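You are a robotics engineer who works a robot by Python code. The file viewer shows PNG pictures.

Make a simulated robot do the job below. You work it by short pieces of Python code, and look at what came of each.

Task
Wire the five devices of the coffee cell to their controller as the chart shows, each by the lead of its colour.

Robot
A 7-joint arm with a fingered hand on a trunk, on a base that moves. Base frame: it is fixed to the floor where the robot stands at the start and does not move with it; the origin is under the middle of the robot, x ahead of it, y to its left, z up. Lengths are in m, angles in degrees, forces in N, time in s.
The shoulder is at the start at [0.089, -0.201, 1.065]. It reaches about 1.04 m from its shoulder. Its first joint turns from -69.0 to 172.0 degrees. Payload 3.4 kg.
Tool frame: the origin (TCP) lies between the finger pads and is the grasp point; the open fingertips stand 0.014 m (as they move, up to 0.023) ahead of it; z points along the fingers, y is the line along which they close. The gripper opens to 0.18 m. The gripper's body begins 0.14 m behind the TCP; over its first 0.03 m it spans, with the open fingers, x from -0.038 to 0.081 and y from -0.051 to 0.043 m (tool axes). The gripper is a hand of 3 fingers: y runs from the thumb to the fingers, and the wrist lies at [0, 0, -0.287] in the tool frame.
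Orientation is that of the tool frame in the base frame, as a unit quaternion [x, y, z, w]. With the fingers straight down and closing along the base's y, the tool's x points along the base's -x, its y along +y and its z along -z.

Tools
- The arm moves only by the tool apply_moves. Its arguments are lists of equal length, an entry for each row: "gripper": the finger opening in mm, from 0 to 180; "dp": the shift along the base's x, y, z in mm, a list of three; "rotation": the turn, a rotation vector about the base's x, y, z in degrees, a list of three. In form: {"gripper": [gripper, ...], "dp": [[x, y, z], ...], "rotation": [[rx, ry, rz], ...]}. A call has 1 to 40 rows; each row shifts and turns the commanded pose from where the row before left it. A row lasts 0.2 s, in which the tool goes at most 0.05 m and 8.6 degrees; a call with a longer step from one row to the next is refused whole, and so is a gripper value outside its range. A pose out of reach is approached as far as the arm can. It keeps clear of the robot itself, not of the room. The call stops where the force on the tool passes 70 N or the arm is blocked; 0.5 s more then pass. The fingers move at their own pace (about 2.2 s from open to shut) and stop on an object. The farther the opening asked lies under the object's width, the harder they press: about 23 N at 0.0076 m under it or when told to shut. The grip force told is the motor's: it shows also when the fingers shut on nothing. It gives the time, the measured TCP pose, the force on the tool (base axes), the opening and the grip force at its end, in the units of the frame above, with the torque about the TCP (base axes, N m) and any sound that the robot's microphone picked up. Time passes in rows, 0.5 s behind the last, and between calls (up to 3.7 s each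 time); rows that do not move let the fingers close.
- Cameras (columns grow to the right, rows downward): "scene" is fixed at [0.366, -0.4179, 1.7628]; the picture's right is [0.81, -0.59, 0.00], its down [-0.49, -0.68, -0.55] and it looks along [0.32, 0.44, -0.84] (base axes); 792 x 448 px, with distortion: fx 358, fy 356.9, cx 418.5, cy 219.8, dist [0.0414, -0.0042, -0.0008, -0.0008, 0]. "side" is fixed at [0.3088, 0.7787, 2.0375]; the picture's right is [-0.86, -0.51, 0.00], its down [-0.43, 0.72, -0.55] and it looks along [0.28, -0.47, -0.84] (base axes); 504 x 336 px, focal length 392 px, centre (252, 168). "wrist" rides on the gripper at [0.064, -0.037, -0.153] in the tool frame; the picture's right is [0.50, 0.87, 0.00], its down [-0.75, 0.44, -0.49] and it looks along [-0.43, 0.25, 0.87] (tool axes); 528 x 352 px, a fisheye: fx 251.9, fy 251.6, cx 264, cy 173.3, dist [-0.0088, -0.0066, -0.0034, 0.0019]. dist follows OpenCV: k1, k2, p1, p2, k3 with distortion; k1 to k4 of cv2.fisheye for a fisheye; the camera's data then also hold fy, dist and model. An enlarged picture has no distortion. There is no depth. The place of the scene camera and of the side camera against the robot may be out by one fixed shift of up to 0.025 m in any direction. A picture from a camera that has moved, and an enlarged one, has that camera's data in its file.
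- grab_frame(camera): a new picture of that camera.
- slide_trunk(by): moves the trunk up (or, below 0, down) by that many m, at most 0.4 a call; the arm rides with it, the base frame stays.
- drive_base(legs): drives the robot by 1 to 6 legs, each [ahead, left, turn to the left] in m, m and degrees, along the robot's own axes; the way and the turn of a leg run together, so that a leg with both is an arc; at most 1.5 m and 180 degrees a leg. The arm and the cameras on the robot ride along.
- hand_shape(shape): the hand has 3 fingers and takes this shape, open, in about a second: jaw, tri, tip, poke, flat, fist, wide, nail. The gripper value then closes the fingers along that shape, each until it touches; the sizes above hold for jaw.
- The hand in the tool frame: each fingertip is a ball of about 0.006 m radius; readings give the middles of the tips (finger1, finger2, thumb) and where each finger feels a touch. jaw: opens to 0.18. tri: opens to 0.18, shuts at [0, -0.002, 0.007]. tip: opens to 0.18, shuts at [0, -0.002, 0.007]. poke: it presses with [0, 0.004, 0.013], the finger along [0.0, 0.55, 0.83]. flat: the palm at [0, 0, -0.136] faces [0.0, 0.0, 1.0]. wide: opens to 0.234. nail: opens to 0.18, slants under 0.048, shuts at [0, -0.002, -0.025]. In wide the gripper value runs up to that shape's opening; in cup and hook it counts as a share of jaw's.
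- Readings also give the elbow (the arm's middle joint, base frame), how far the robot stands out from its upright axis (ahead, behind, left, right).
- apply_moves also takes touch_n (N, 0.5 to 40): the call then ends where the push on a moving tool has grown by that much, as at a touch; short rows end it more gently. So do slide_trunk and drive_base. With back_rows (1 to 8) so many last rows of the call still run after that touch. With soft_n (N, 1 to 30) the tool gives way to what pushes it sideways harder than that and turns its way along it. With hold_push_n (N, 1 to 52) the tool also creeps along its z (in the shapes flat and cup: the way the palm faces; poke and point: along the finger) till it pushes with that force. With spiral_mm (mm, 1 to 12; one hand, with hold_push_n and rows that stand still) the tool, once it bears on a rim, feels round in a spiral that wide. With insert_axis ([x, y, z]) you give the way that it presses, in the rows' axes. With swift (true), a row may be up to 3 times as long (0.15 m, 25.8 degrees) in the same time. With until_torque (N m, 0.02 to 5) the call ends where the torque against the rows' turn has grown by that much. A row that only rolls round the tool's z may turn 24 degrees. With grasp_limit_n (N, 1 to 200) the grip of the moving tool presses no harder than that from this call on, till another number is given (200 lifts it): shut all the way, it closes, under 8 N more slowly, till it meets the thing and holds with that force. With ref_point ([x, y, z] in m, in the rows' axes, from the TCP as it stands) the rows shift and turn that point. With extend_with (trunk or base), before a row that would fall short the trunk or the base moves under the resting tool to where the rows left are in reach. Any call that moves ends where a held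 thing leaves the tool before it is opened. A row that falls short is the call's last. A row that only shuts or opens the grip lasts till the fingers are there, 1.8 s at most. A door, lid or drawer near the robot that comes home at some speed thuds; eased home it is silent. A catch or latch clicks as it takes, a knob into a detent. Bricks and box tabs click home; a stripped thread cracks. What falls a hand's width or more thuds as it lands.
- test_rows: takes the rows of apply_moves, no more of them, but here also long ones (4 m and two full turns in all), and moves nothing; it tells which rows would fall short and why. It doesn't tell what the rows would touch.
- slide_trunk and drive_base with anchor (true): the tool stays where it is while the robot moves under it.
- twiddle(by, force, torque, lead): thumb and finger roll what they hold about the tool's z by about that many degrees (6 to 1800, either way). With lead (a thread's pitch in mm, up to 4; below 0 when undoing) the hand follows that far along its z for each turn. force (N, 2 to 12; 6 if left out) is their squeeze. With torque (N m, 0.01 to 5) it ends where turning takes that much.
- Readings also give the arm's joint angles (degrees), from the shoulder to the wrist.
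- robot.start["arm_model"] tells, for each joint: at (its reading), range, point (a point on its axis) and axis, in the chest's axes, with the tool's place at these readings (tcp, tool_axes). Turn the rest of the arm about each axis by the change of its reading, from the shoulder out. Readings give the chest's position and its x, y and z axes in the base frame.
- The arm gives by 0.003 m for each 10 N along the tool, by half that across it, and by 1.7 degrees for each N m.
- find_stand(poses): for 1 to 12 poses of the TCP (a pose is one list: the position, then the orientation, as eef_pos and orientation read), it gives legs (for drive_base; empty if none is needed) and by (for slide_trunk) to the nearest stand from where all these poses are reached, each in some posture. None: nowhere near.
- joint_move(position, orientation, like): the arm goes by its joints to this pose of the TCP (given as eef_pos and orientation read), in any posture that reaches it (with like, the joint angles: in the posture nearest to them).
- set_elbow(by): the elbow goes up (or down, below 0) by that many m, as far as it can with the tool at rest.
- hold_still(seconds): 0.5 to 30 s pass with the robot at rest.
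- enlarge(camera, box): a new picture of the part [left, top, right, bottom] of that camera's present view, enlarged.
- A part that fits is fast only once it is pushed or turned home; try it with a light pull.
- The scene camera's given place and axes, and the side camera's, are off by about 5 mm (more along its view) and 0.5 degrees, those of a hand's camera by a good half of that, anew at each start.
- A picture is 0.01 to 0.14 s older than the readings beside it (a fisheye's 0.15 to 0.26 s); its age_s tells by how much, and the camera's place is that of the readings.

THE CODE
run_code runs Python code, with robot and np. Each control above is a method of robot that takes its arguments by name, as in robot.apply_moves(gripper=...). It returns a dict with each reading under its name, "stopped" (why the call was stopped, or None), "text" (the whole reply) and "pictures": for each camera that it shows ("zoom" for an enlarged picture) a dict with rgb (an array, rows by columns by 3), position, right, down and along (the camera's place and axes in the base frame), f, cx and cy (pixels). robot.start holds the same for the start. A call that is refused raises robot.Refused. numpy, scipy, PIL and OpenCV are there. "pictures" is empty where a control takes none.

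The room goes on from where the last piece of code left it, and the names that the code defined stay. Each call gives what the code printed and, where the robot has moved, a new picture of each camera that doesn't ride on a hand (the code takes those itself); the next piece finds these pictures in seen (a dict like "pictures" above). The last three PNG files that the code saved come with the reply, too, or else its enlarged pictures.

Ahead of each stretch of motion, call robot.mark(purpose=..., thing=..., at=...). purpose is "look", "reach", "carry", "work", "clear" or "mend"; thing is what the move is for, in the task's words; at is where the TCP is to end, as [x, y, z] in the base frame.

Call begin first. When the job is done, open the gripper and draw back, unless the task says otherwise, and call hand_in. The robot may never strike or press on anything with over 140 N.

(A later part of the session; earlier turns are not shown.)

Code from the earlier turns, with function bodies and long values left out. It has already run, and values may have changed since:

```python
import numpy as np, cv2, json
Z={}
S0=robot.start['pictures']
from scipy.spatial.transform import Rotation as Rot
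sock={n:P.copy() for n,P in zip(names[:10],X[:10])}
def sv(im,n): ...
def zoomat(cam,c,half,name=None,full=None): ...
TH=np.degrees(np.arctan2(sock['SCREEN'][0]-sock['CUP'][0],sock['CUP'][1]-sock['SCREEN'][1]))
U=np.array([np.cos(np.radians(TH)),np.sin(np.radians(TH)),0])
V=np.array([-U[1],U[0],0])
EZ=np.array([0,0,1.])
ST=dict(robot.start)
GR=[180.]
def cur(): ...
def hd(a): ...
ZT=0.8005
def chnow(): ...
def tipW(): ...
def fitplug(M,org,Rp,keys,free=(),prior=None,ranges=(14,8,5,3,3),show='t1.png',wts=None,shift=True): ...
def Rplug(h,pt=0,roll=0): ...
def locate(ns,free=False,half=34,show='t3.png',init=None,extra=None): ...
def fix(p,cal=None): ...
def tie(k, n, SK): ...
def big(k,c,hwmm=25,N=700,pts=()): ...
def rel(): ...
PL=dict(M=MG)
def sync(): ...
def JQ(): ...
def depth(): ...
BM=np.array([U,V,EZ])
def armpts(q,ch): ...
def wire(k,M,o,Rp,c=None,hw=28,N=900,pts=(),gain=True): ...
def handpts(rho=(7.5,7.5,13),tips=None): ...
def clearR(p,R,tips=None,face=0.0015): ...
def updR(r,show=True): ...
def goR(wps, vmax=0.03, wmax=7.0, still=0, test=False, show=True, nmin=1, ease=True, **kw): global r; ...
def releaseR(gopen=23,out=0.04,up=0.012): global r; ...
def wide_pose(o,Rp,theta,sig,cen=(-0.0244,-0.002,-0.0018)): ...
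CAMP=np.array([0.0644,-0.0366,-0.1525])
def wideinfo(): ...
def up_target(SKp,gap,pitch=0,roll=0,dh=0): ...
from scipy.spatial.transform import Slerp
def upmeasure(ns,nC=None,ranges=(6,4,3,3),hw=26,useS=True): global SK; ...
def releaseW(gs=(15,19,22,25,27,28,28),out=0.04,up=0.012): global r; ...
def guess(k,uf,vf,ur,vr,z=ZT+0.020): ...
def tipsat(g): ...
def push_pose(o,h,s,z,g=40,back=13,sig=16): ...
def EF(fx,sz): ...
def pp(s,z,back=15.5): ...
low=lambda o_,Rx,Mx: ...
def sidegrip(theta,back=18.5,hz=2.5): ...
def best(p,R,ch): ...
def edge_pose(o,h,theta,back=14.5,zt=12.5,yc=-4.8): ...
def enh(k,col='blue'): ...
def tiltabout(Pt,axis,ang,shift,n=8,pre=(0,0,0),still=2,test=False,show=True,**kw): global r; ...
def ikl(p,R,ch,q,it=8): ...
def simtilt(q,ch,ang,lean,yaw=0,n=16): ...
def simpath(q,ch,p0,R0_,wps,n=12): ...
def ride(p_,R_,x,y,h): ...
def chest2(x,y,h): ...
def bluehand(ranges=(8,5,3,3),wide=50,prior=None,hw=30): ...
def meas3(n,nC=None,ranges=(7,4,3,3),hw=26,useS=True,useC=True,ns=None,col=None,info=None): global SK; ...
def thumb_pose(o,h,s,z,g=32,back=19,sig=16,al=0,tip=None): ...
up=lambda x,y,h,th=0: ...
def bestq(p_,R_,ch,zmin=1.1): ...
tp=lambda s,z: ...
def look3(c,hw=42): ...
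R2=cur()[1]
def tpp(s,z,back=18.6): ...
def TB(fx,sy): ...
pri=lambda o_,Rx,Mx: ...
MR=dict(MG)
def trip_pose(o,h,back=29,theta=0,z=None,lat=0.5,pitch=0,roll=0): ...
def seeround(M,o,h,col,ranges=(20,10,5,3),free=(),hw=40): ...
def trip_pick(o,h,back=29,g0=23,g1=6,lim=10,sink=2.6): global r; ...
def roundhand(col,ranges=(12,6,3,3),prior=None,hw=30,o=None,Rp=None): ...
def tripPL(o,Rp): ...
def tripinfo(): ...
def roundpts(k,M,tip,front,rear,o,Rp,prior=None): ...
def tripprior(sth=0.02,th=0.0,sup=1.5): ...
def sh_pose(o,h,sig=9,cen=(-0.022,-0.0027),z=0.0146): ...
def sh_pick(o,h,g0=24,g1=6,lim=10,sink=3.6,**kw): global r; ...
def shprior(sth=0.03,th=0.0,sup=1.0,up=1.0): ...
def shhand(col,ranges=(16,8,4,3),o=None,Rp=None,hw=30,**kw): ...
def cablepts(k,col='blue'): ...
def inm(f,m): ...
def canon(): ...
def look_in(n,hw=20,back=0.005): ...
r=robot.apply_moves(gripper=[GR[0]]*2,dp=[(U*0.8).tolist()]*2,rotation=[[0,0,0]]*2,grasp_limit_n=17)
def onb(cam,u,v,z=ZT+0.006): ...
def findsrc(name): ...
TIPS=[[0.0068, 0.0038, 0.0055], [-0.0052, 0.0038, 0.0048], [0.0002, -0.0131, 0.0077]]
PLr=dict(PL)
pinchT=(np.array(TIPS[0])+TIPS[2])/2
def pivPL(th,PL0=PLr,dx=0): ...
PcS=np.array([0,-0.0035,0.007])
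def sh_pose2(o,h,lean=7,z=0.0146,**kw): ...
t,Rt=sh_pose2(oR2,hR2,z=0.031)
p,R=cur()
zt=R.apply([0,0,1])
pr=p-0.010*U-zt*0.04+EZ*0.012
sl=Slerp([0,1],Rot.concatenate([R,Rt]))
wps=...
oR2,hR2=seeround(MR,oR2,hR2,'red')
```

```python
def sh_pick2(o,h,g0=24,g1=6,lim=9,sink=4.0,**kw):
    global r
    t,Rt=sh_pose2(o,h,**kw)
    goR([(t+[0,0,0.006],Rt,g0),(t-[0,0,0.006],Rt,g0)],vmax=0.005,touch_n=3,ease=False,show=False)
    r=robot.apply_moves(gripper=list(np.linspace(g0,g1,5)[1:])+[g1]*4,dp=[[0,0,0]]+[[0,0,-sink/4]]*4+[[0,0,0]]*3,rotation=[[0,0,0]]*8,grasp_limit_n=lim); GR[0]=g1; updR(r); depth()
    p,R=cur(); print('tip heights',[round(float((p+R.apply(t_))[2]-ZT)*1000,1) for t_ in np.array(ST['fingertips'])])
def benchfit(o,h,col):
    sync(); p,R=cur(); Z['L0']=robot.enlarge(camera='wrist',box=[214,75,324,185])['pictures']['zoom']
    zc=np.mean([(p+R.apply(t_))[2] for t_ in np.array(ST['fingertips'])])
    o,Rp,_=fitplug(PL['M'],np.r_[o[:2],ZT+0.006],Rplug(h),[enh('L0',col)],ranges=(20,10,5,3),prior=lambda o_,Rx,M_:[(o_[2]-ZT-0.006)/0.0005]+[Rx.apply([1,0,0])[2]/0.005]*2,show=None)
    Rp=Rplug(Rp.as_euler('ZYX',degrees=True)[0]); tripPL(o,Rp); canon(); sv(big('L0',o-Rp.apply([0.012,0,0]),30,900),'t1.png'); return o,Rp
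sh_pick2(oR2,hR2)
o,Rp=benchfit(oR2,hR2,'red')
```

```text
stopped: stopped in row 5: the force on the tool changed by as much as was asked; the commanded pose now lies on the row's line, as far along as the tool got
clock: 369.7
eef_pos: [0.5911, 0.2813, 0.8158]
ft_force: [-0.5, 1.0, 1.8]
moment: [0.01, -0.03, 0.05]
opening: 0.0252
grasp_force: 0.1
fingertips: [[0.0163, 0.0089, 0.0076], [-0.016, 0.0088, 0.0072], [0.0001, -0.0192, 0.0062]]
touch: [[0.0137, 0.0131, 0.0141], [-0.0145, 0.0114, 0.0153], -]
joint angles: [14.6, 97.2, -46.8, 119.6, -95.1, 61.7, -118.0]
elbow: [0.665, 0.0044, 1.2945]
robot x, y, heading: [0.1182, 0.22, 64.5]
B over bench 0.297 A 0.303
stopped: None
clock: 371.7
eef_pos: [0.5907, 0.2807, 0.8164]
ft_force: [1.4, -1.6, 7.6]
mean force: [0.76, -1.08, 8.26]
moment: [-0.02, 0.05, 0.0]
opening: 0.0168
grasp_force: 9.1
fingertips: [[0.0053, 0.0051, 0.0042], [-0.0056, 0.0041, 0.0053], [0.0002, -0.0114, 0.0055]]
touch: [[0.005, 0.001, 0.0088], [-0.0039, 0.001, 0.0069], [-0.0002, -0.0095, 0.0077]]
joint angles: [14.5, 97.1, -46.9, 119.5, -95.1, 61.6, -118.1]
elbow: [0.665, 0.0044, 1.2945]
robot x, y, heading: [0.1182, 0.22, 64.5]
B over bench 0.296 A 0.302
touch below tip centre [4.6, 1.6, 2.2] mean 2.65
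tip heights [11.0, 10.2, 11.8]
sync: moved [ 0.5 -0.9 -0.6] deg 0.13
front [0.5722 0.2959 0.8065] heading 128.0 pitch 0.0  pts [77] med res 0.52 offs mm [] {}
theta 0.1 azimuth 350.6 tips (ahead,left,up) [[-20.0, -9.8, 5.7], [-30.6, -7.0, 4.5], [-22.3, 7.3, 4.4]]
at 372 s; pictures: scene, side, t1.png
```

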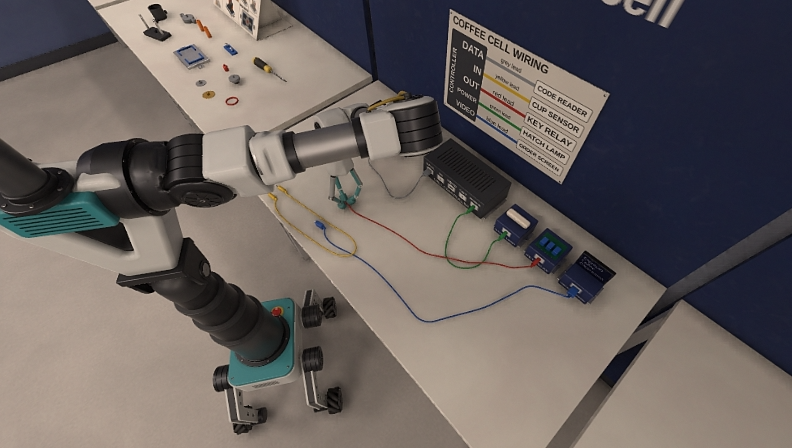

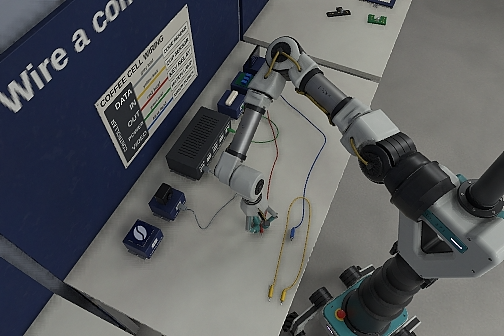

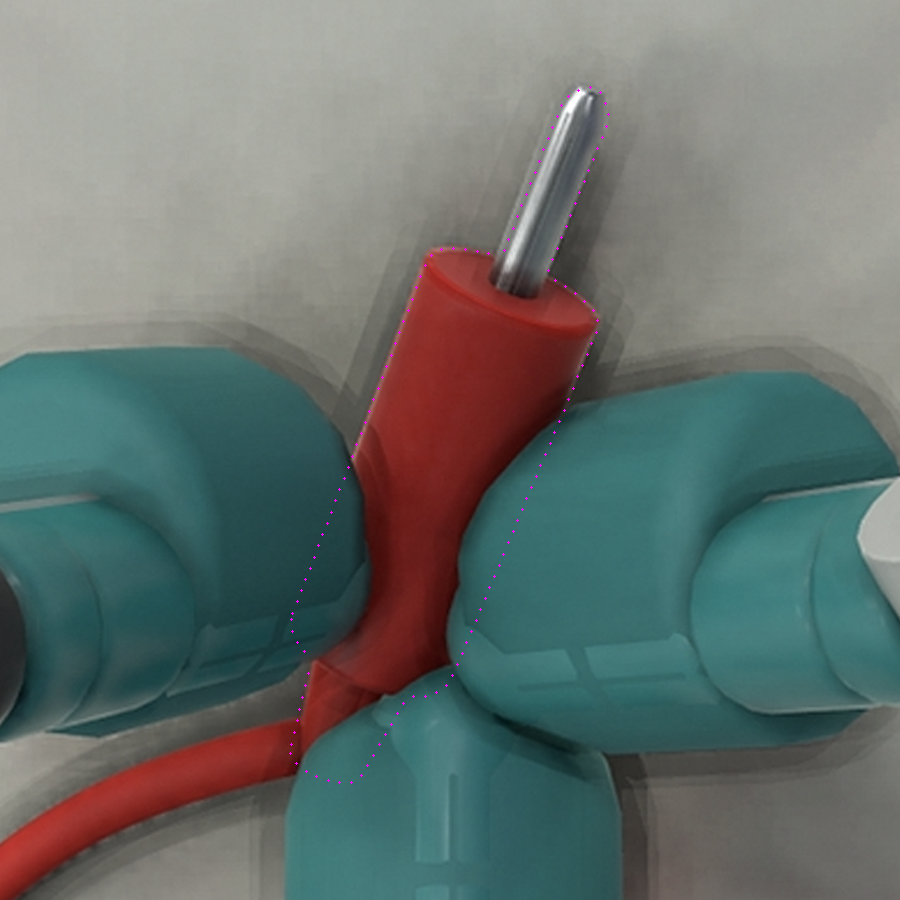

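```python
r=robot.apply_moves(gripper=[6]*4,dp=[[0,0,0],[0,0,-0.8],[0,0,-0.8],[0,0,0]],rotation=[[0,0,0]]*4,grasp_limit_n=2); updR(r); depth()
p,R=cur(); print('tip heights',[round(float((p+R.apply(t_))[2]-ZT)*1000,1) for t_ in np.array(ST['fingertips'])])
```

```text
stopped: None
clock: 373.1
eef_pos: [0.5913, 0.2812, 0.8131]
ft_force: [-0.7, -1.0, 8.4]
moment: [-0.01, -0.02, -0.01]
opening: 0.0173
grasp_force: 2.1
fingertips: [[0.0099, 0.0035, 0.0048], [-0.0076, 0.0047, 0.0056], [0.0003, -0.0148, 0.007]]
touch: [[0.0074, 0.0043, 0.012], [-0.0068, 0.0025, 0.0093], [0.0008, -0.0108, 0.0081]]
joint angles: [14.4, 96.9, -47.0, 119.3, -95.2, 61.5, -118.2]
elbow: [0.668, 0.0058, 1.2911]
robot x, y, heading: [0.1182, 0.22, 64.5]
B over bench 0.294 A 0.300
touch below tip centre [7.2, 3.7, 1.1] mean 3.28
tip heights [7.2, 6.6, 7.5]
at 373 s; pictures: scene, side
```

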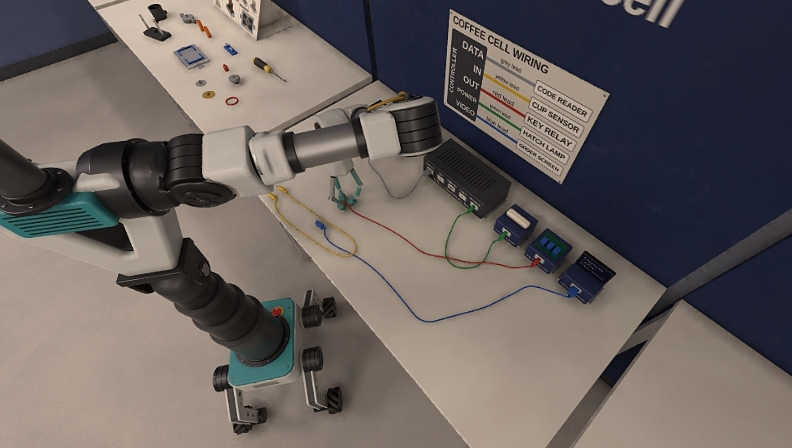

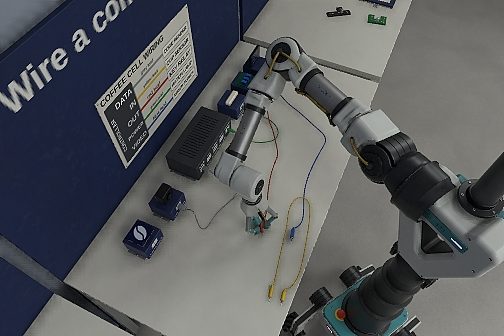

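```python
r=robot.apply_moves(gripper=[6]*4,dp=[[0,0,0]]*4,rotation=[[0,0,0]]*4,grasp_limit_n=9); updR(r); depth()
p,R=cur(); print('tip heights',[round(float((p+R.apply(t_))[2]-ZT)*1000,1) for t_ in np.array(ST['fingertips'])])
o,Rp=benchfit(o,128,'red')
```

```text
stopped: None
clock: 374.1
eef_pos: [0.5912, 0.2808, 0.8126]
ft_force: [-0.3, -1.2, 7.1]
mean force: [-0.46, -1.06, 7.24]
moment: [-0.03, 0.01, 0.01]
opening: 0.0176
grasp_force: 9.3
fingertips: [[0.0065, 0.0038, 0.0051], [-0.0056, 0.0038, 0.0049], [0.0006, -0.0129, 0.0051]]
touch: [[0.0058, 0.0003, 0.0077], [-0.0052, 0.0011, 0.0053], [0.0009, -0.011, 0.0067]]
joint angles: [14.4, 96.8, -47.0, 119.3, -95.3, 61.6, -118.1]
elbow: [0.6691, 0.0087, 1.2906]
robot x, y, heading: [0.1183, 0.22, 64.5]
B over bench 0.294 A 0.300
touch below tip centre [2.6, 0.4, 1.6] mean 1.55
tip heights [6.4, 6.9, 8.6]
sync: moved [-2.  -2.3  0.8] deg 0.23
front [0.5699 0.2944 0.8064] heading 127.8 pitch 0.0  pts [77] med res 0.30 offs mm [] {}
theta 0.1 azimuth 350.7 tips (ahead,left,up) [[-18.6, -9.4, 2.5], [-30.6, -7.5, 2.6], [-21.8, 8.0, 2.5]]
at 374 s; pictures: scene, side, t1.png
```

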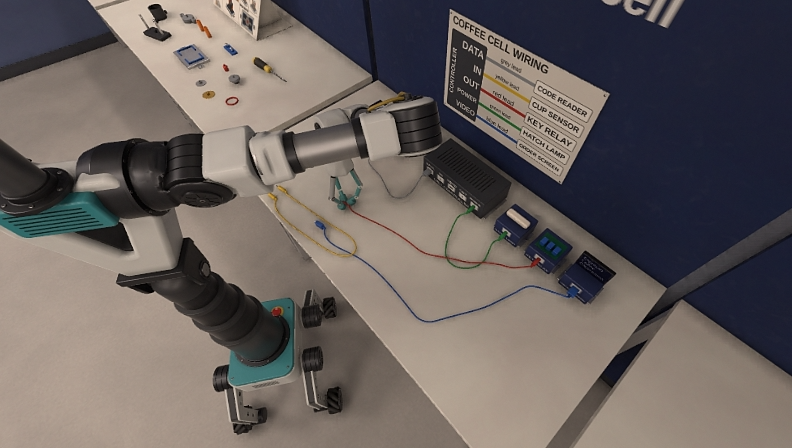

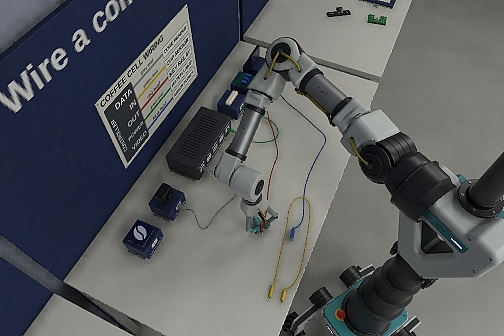

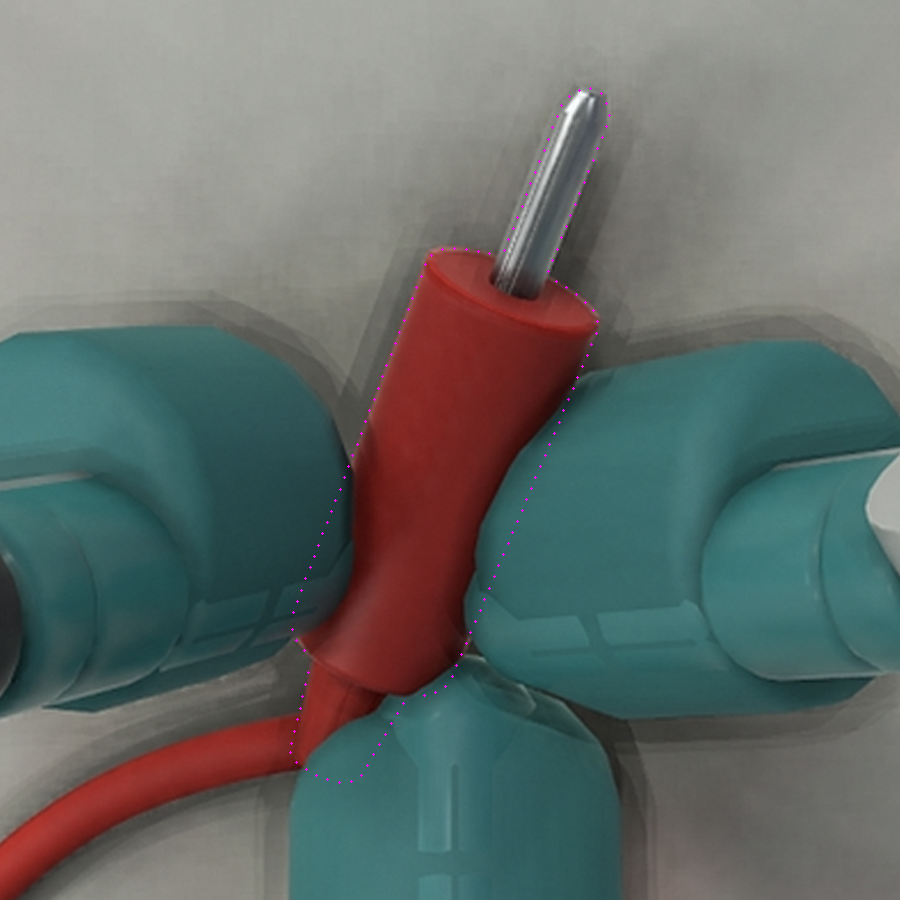

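```python
def vis(p_,R_,P,q=None,ch=None,tips=None):
    H=handpts(tips=ST['fingertips'] if tips is None else tips); B=[np.c_[p_+R_.apply(H[:,:3]),H[:,3]]]
    B.append(np.array([np.r_[p_+R_.apply([0,0,z]),0.046] for z in np.linspace(-0.16,-0.287,8)]+[np.r_[p_+R_.apply(CAMP+[0,0,z]),0.024] for z in (0,-0.02,-0.04)]))
    if q is not None:
        A=armpts(q,ch)
        for a,b,rad in (('A','B',0.05),('B','el',0.05),('el','sh',0.06)): B.append(np.array([np.r_[A[a]*(1-s)+A[b]*s,rad] for s in np.linspace(0,1,16)]))
    B=np.vstack(B); out=[]
    for cam in ('scene','side'):
        d=fix(S0[cam])['position']-P; d/=np.linalg.norm(d); e=B[:,:3]-P; s=np.maximum(e@d,0); c=np.linalg.norm(e-np.outer(s,d),axis=1)-B[:,3]; out.append((round(float(c.min())*1000,1),int(c.argmin())))
    return out
SK=sock['OUT']+0.002*U+0.002*V; p,R=cur(); print(PL['o'],PL['d'])
for ro in (20,10,0,-10,-20,-30):
    t,Rt=up_target(SK,0.003,14,ro); sl=Slerp([0,1],Rot.concatenate([R,Rt])); sp=simpath(JQ(),chnow(),p,R,[(np.array([0.70,0.16,0.88]),sl(0.6)),(t,Rt)])[-1]
    print(ro,clearR(t,Rt),vis(t,Rt,SK,sp[0],chnow()),sp,'cam',((SK-(t+Rt.apply(CAMP)))@U*1000).round(1))
```

```text
[ 0.0234 -0.0085  0.0076] [ 0.9869 -0.1612  0.002 ]
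20 {'CTRL': (4.9, 0), 'table': 28.1, 'palm': 140.8, 'wrist': 174.4} [(-37.8, 90), (17.4, 72)] (array([  57.,  122., -119.,   91.,  -14.,   26., -117.]), 21, 3, np.float64(0.27), np.float64(0.0)) cam 10.7
10 {'CTRL': (7.7, 0), 'table': 30.5, 'palm': 154.0, 'wrist': 184.2} [(-25.3, 119), (13.7, 84)] (array([  44.,  121., -108.,   94.,  -31.,   20.,  -95.]), 20, 2, np.float64(0.296), np.float64(0.0)) cam 11.6
0 {'CTRL': (9.5, 0), 'table': 32.5, 'palm': 163.1, 'wrist': 188.1} [(0.9, 12), (10.0, 73)] (array([ 25., 119., -91.,  96., -53.,  18., -66.]), 20, 2, np.float64(0.321), np.float64(0.0)) cam 11.3
-10 {'CTRL': (11.0, 0), 'table': 34.0, 'palm': 167.8, 'wrist': 185.8} [(-6.8, 12), (9.2, 79)] (array([ 17., 117., -77.,  96., -83.,  30., -33.]), 22, 3, np.float64(0.332), np.float64(0.0)) cam 9.8
-20 {'CTRL': (11.8, 0), 'table': 30.5, 'palm': 168.0, 'wrist': 177.5} [(-8.1, 11), (-2.4, 90)] (array([ 18., 113., -69.,  97., -98.,  47., -18.]), 22, 3, np.float64(0.325), np.float64(0.0)) cam 7.2
-30 {'CTRL': (12.4, 0), 'table': 26.9, 'palm': 163.8, 'wrist': 163.4} [(-0.9, 11), (-32.0, 97)] (array([  17.,  107.,  -61.,   95., -107.,   64.,  -11.]), 21, 3, np.float64(0.307), np.float64(0.0)) cam 3.5
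at 374 s; pictures: none, as the robot has not moved
```

```python
t,Rt=up_target(SK,0.011,16,1)
robot.mark(purpose='carry',thing='red lead plug to OUT socket',at=[float(x) for x in t])
r=robot.apply_moves(gripper=[6]*6,dp=[[0,0,1.5],[0,0,1.5],[0,0,2],[0,0,4],[0,0,7],[0,0,6]],rotation=[[0,0,0]]*6); updR(r); depth()
Z['L1']=robot.enlarge(camera='wrist',box=[214,75,324,185])['pictures']['zoom']
a,b=Z['L0']['rgb'],Z['L1']['rgb']; sv(np.hstack([a,b,(a//2+b//2)]),'t1.png')
```

```text
stopped: None
clock: 375.9
eef_pos: [0.5909, 0.2805, 0.8315]
ft_force: [0.2, 0.2, 0.1]
moment: [-0.03, -0.03, -0.02]
opening: 0.0157
grasp_force: 9.1
fingertips: [[0.0068, 0.0044, 0.0064], [-0.0069, 0.0032, 0.0056], [0.0006, -0.0129, 0.0051]]
touch: [[0.0059, 0.0003, 0.0061], [-0.0064, 0.0009, 0.0073], [0.0, -0.0099, 0.0068]]
joint angles: [15.2, 99.2, -46.3, 120.8, -93.2, 62.0, -118.4]
elbow: [0.6642, 0.0058, 1.3074]
robot x, y, heading: [0.1182, 0.22, 64.5]
B over bench 0.313 A 0.319
touch below tip centre [-0.3, 1.7, 1.7] mean 1.2
at 376 s; pictures: scene, side, t1.png
```

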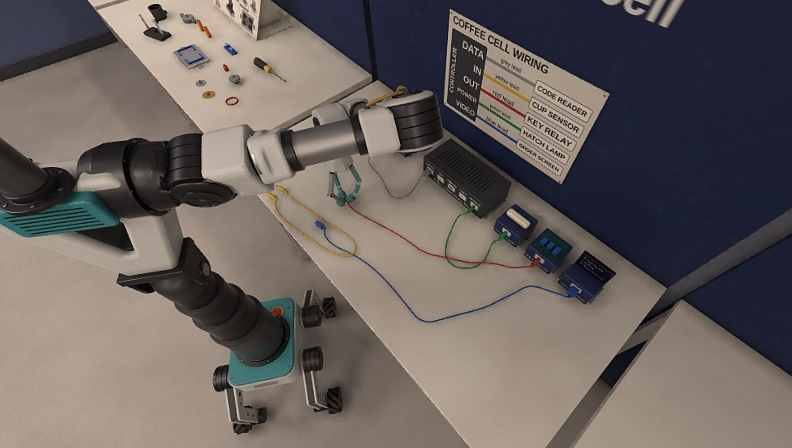

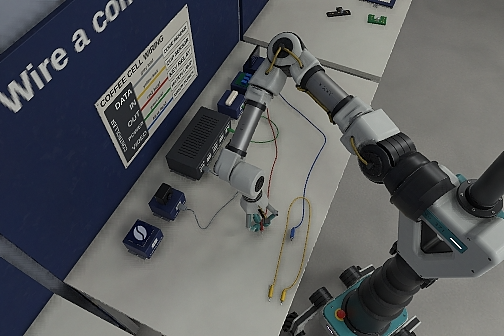

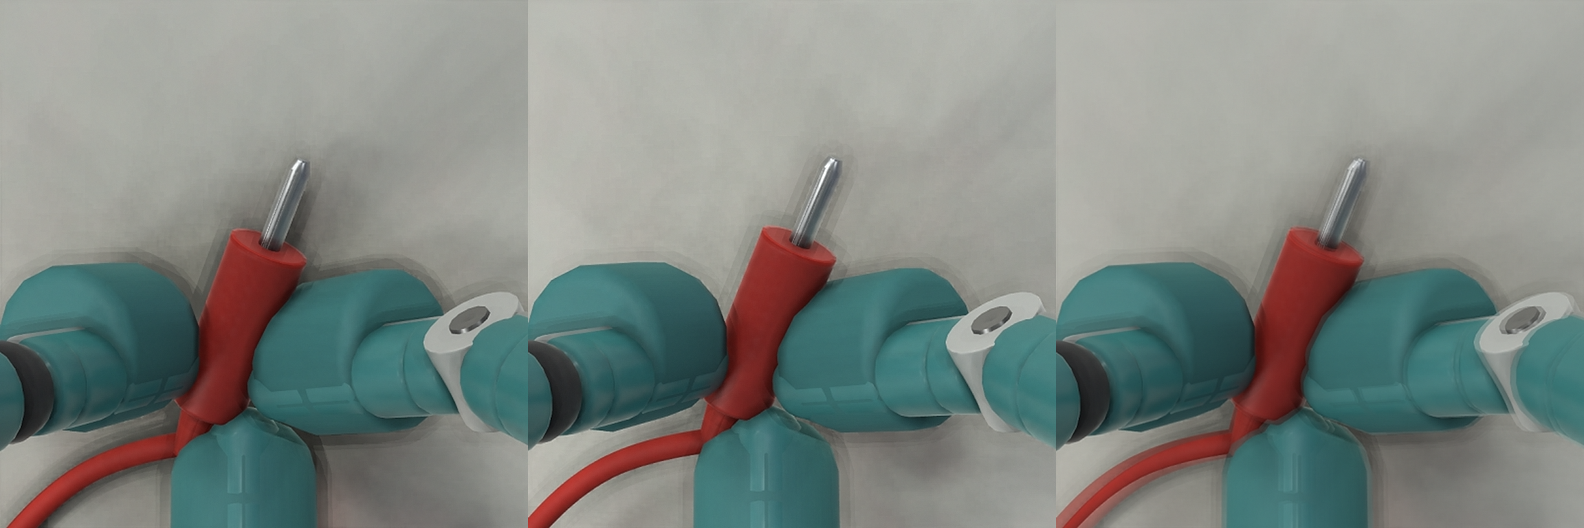

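```python
p,R=cur(); sl=Slerp([0,1],Rot.concatenate([R,Rt]))
wps=[(np.array([0.605,0.245,0.855]),sl(0.15),None),(np.array([0.68,0.11,0.865]),sl(0.68),None),(t-0.05*U+[0,0,0.012],sl(0.98),None),(t,Rt,None)]
for a in simpath(JQ(),chnow(),p,R,[(a,b) for a,b,_ in wps]): print(a)
if goR(wps,vmax=0.03,wmax=7.5,test=True):
    goR(wps,vmax=0.03,wmax=7.5,still=3); depth()
    sync(); p,R=cur(); c=tipW()-0.003*U; Z['L']=zoomat('wrist',c,52); Z['LS2']=zoomat('side',c,15); Z['LC']=zoomat('scene',c,18)
    sv(np.hstack([big(k,c,36,620,[SK]) for k in ('L','LS2','LC')]),'t1.png')
```

```text
(array([  17.,  112.,  -56.,  123.,  -87.,   47., -109.]), 21, 1, np.float64(0.312), np.float64(0.0))
(array([ 22., 130., -88., 122., -77.,  14., -75.]), 17, 4, np.float64(0.337), np.float64(0.0))
(array([ 26., 125., -96., 107., -62.,  10., -61.]), 17, 1, np.float64(0.33), np.float64(0.0))
(array([ 28., 120., -94.,  98., -58.,  15., -62.]), 22, 1, np.float64(0.317), np.float64(0.0))
21 every row is in reach
stopped: None
clock: 381.4
eef_pos: [0.8423, 0.0466, 0.8378]
ft_force: [-0.6, -0.1, -0.7]
mean force: [0.2, 0.14, -0.02]
moment: [-0.02, -0.02, 0.02]
opening: 0.0162
grasp_force: 8.6
fingertips: [[0.0077, 0.0034, 0.0063], [-0.0057, 0.0033, 0.0055], [0.0006, -0.0129, 0.0051]]
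touch: [[0.0064, 0.0004, 0.0074], [-0.0056, -0.0006, 0.0079], [0.0009, -0.0104, 0.0064]]
joint angles: [26.0, 121.4, -92.6, 99.7, -60.5, 14.5, -58.4]
elbow: [0.5923, -0.0566, 1.4223]
robot x, y, heading: [0.1182, 0.22, 64.5]
B over bench 0.324 A 0.317
touch below tip centre [1.1, 2.4, 1.3] mean 1.52
sync: moved [ 0.   1.1 -1.6] deg 0.28
at 381 s; pictures: scene, side, t1.png
```

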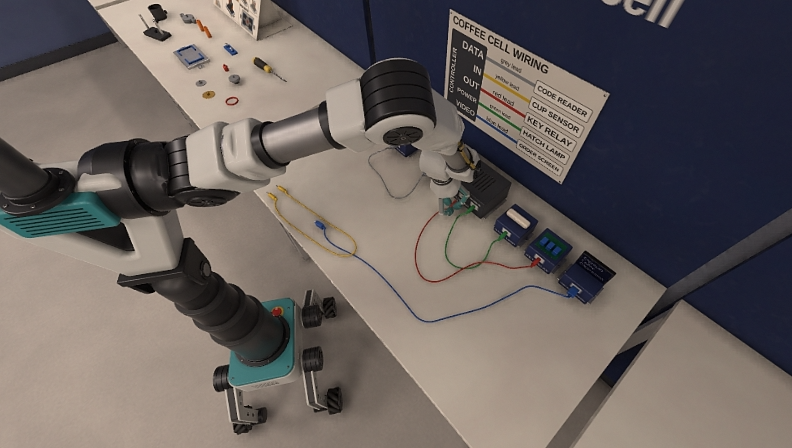

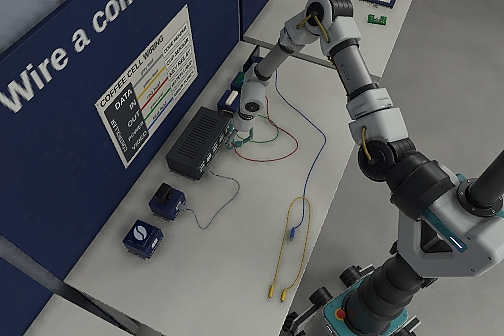

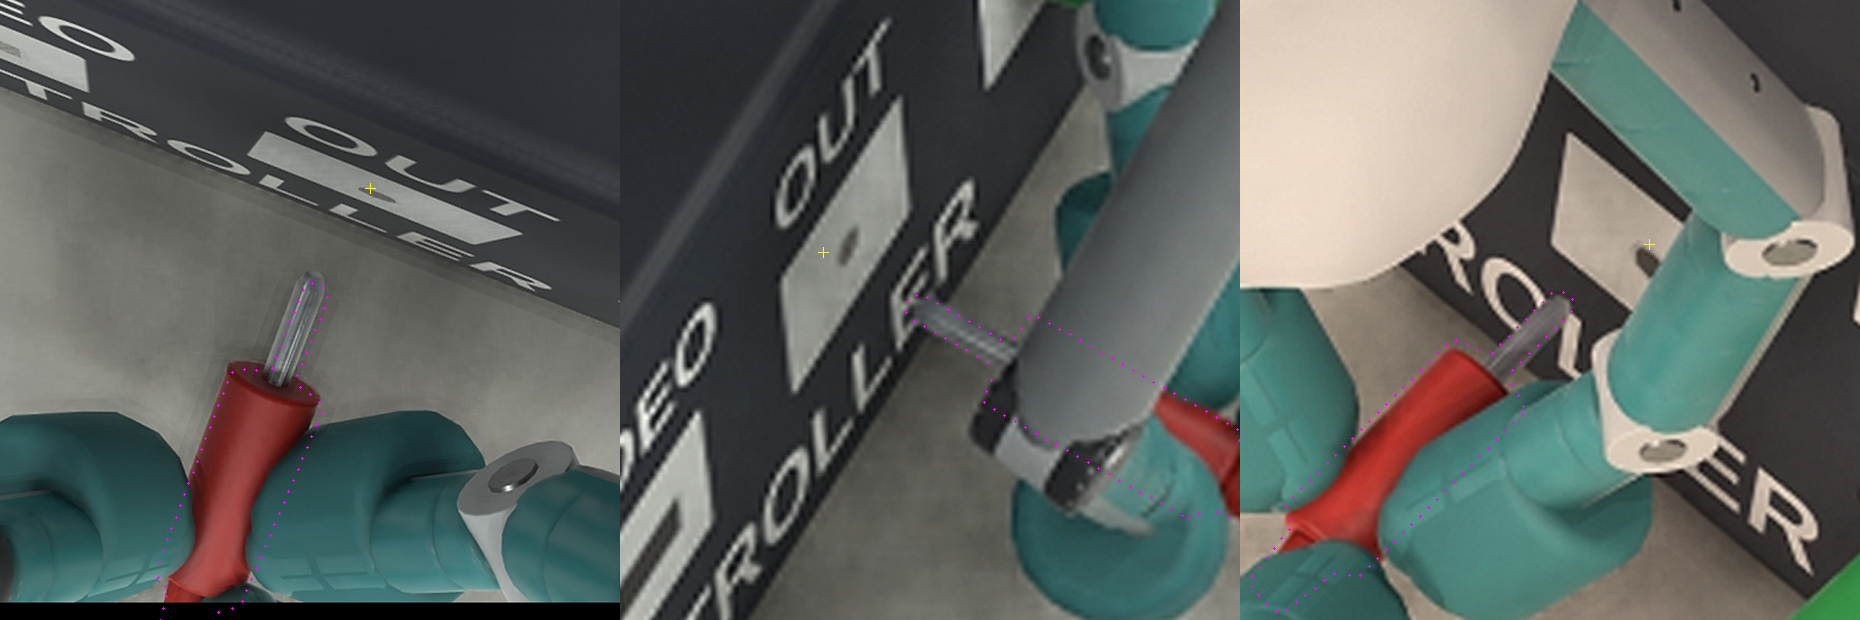

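```python
def meas3r(n,ns=None,ranges=(10,6,3,3),hw=22,loc=True,keys=('L','LS2','LC'),fit=True):
    global SK
    sync()
    if loc: SK,RK=locate(ns or [n],show=None,init=SK-sock[n])
    p,R=cur(); o=p+R.apply(PL['o']); Rp=R*PL['R']; c=o+Rp.apply([0.002,0,0])
    Z['L']=zoomat('wrist',c-Rp.apply([0.008,0,0]),48); Z['LS2']=zoomat('side',c,15); tie('LS2',n,SK); Z['LC']=zoomat('scene',(c+sock[n])/2,18); tie('LC',n,SK)
    if fit:
        o,Rp,_=fitplug(PL['M'],o,Rp,list(keys),ranges=ranges,shift=False,show=None); tripPL(o,Rp); canon()
    rel(); sv(np.hstack([big(k,tipW()-0.004*U,hw,620,[SK]) for k in ('L','LS2','LC')]),'t1.png')
    sv(np.hstack([wire(k,None,c,R2,c=tipW()-0.004*U,hw=hw,N=620) for k in ('L','LS2','LC')]),'t2.png')
meas3r('OUT',['OUT','VIDEO'])
```

```text
sync: moved [0. 0. 0.] deg 0.00
locate OUT shift (in,left,up) mm [ 2.16  0.83 -1.56] turn deg [0.02 0.07 0.13] size 30.11 21.9 med res 0.11 [56, 56]
LS2 tied [-0.25  0.5 ] 62
LC tied [1. 0.] 29
front [0.8681 0.0557 0.8342] heading 6.7 pitch 16.8  pts [77, 35, 45] med res 0.38 offs mm [[-0.0, 0.0], [-0.0, -0.0]] {}
theta -0.7 azimuth 350.3 tips (ahead,left,up) [[-17.8, -9.5, 3.2], [-31.0, -7.1, 4.2], [-22.1, 7.8, 4.5]]
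tip rel (in,left,up) [-11.1    3.35  -0.82]
at 381 s; pictures: t1.png, t2.png
```

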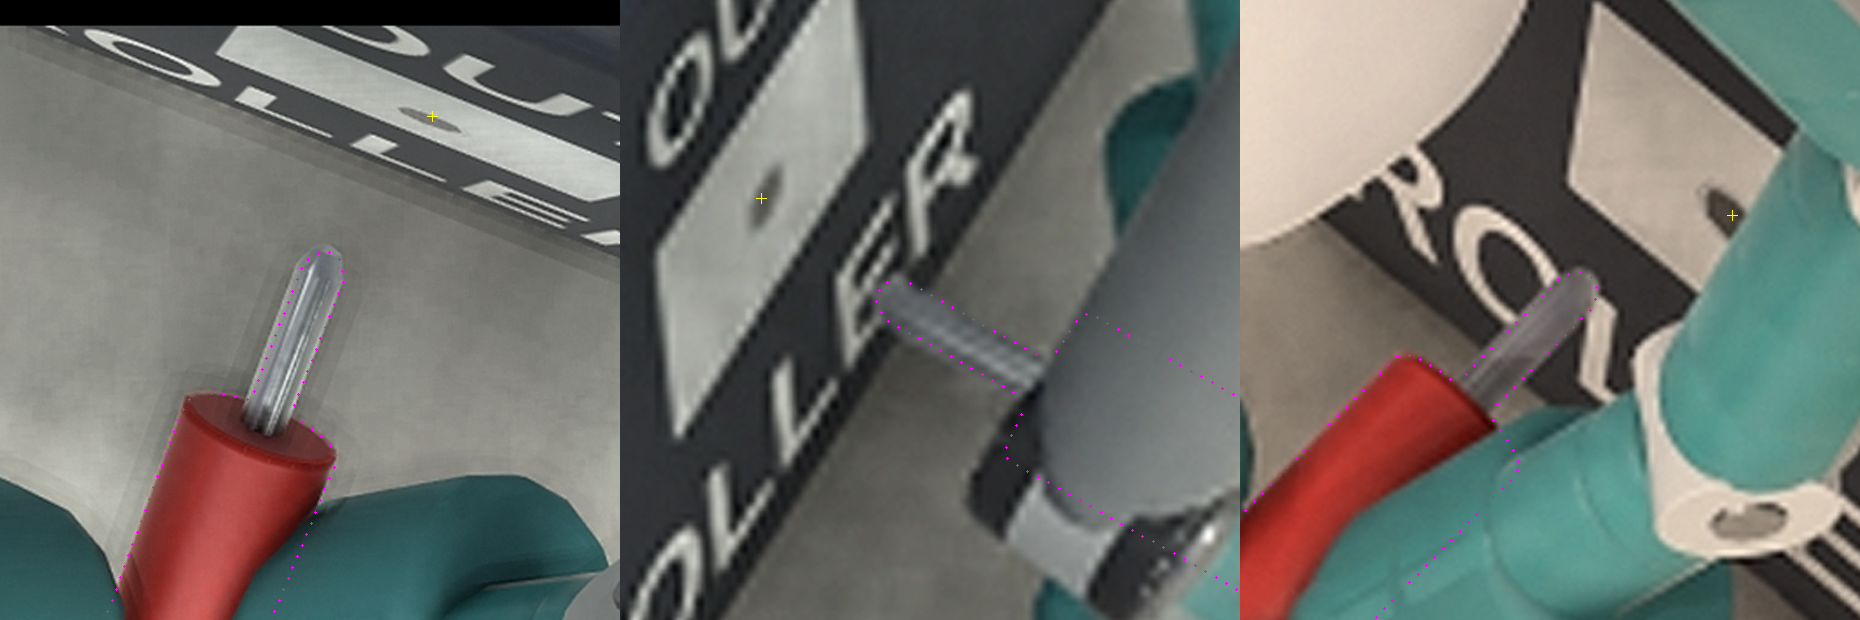

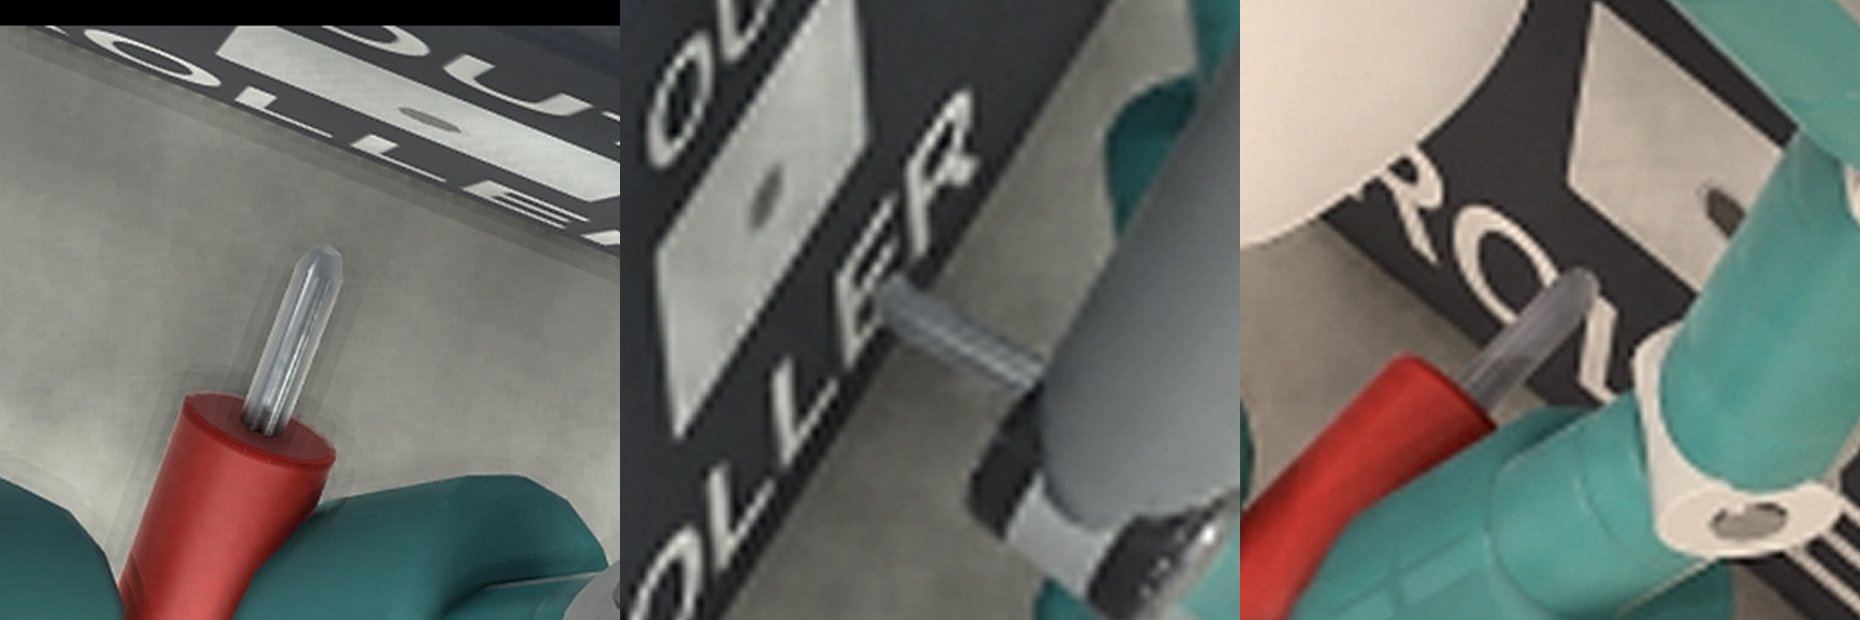

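```python
t,Rt=up_target(SK,0.0015,14.5,1); print(clearR(t,Rt),clearR(t+U*0.0045,Rt))
robot.mark(purpose='work',thing='red plug into OUT socket',at=(t+U*0.015+EZ*0.008).tolist())
goR([(t,Rt,None)],vmax=0.004,wmax=3,still=1); depth()
meas3r('OUT',['OUT','VIDEO'],ranges=(6,4,3,3))
```

```text
{'CTRL': (8.1, 0), 'table': 32.0, 'palm': 162.7, 'wrist': 188.2} {'CTRL': (3.6, 0), 'table': 32.0, 'palm': 162.7, 'wrist': 188.2}
stopped: None
clock: 382.7
eef_pos: [0.8531, 0.0439, 0.8394]
ft_force: [0.7, 0.2, -0.7]
moment: [0.02, -0.02, -0.02]
opening: 0.016
grasp_force: 9.1
fingertips: [[0.0077, 0.0034, 0.0063], [-0.0057, 0.0033, 0.0055], [0.0003, -0.0135, 0.0057]]
touch: [[0.0068, -0.0006, 0.0094], [-0.0056, -0.0007, 0.0098], [0.0006, -0.01, 0.008]]
joint angles: [31.9, 120.5, -94.7, 96.1, -56.8, 20.8, -64.3]
elbow: [0.5873, -0.0697, 1.4117]
robot x, y, heading: [0.1183, 0.22, 64.5]
B over bench 0.325 A 0.322
touch below tip centre [3.1, 4.3, 2.3] mean 3.0
sync: moved [-1.2  0.9 -0.9] deg 0.10
locate OUT shift (in,left,up) mm [ 3.09 -0.04 -1.35] turn deg [-0.03  0.14  0.18] size 30.1 21.9 med res 0.14 [55, 56]
LS2 tied [-0.25  0.25] 55
LC tied [1.  0.5] 25
front [0.8777 0.0527 0.835 ] heading 6.5 pitch 13.4  pts [81, 27, 40] med res 0.53 offs mm [[-0.0, -0.0], [0.0, 0.0]] {}
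theta 0.2 azimuth 350.4 tips (ahead,left,up) [[-17.9, -9.4, 3.5], [-31.1, -7.1, 4.2], [-22.4, 8.5, 4.0]]
tip rel (in,left,up) [-2.56  0.13 -1.03]
at 383 s; pictures: scene, side, t1.png, t2.png
```

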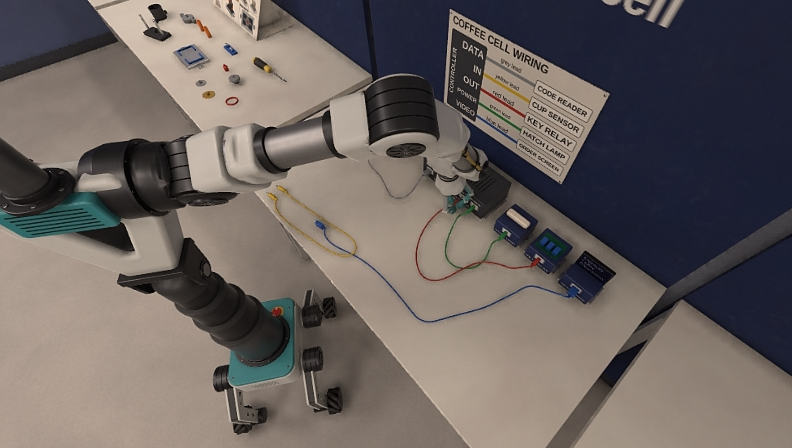

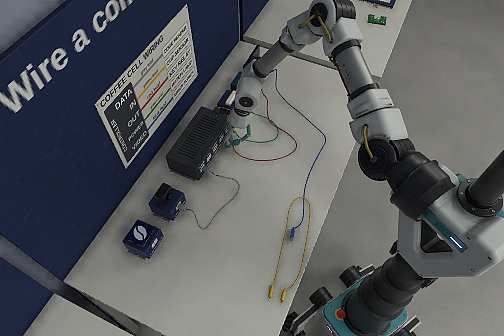

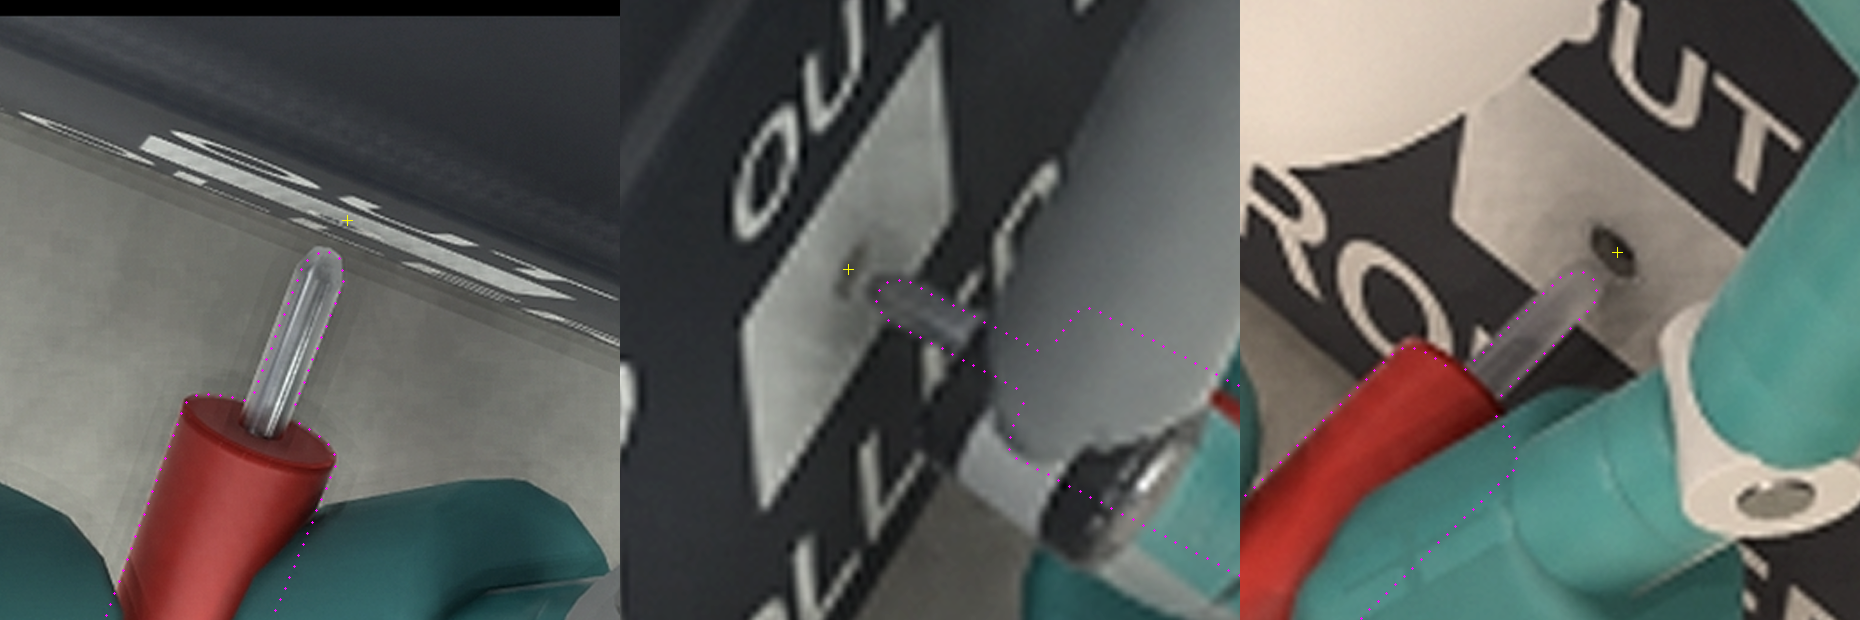

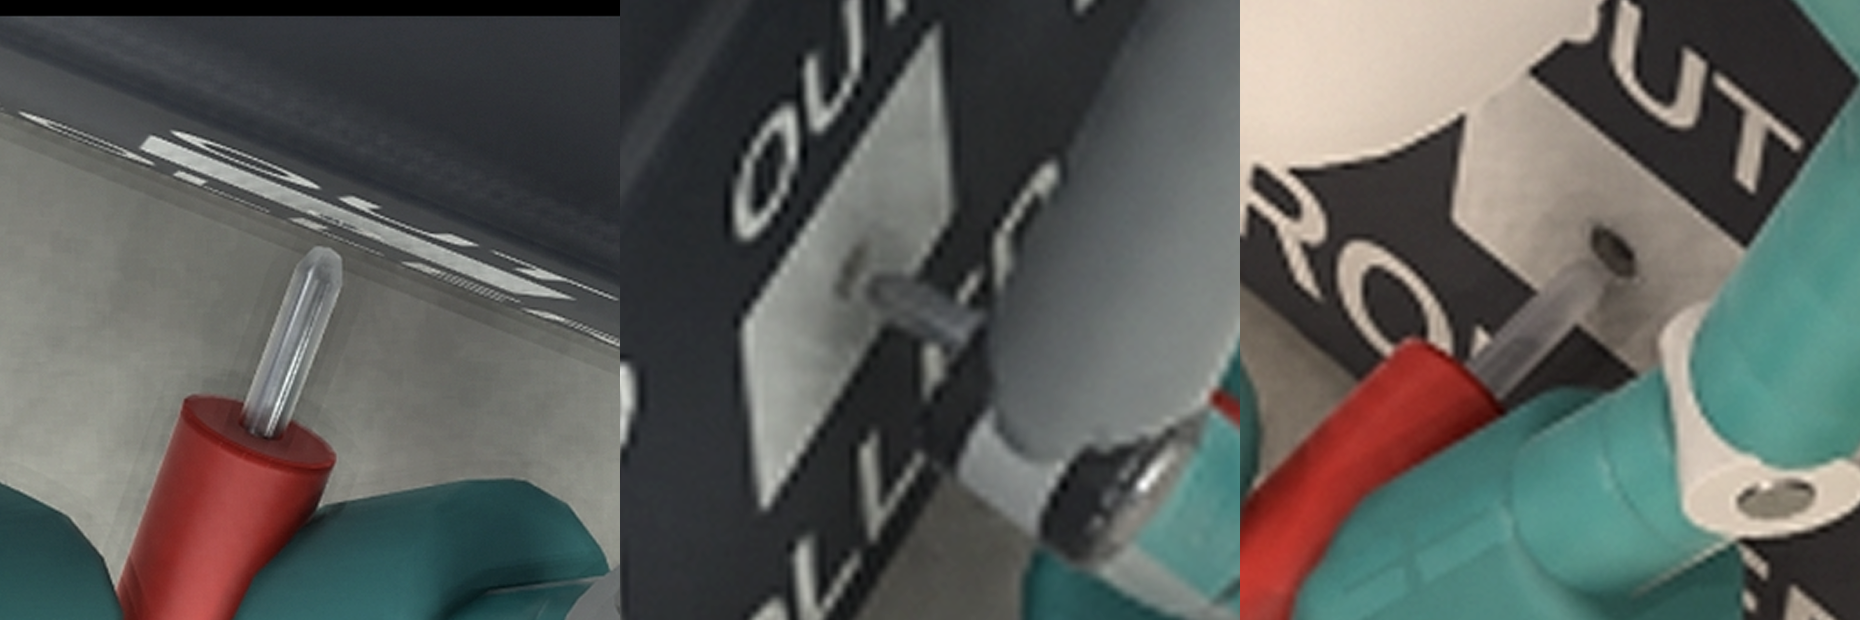

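```python
dp=[U*1.0+EZ*0.7,U*1.0+EZ*0.5]+[U*1.05+EZ*0.2]*4
r=robot.apply_moves(gripper=[6]*6,dp=[list(map(float,x)) for x in dp],rotation=[[0,0,0]]*6,touch_n=3); updR(r); depth(); print(BM@np.array(r['ft_force']))
meas3r('OUT',loc=False,fit=False)
```

```text
stopped: stopped in row 5: the force on the tool changed by as much as was asked; the commanded pose now lies on the row's line, as far along as the tool got
clock: 384.3
eef_pos: [0.8524, 0.045, 0.8399]
ft_force: [-1.6, -0.4, -0.6]
moment: [0.01, 0.05, -0.02]
opening: 0.0154
grasp_force: 8.4
fingertips: [[0.0077, 0.0034, 0.0063], [-0.0072, 0.0025, 0.0054], [0.0002, -0.013, 0.0049]]
touch: [[0.0069, 0.0005, 0.0113], [-0.0068, 0.0003, 0.0108], [-0.0003, -0.0096, 0.0082]]
joint angles: [32.2, 120.4, -94.7, 95.7, -56.6, 21.1, -64.7]
elbow: [0.5869, -0.072, 1.4089]
robot x, y, heading: [0.1182, 0.22, 64.5]
B over bench 0.326 A 0.323
touch below tip centre [5.0, 5.4, 3.3] mean 4.25
[-1.6343 -0.2214 -0.6   ]
sync: moved [ 1.1 -0.5 -0.3] deg 0.18
LS2 tied [-0.25  0.5 ] 54
LC tied [1.   0.25] 28
tip rel (in,left,up) [-1.02 -0.33  0.11]
at 384 s; pictures: scene, side, t1.png, t2.png
```

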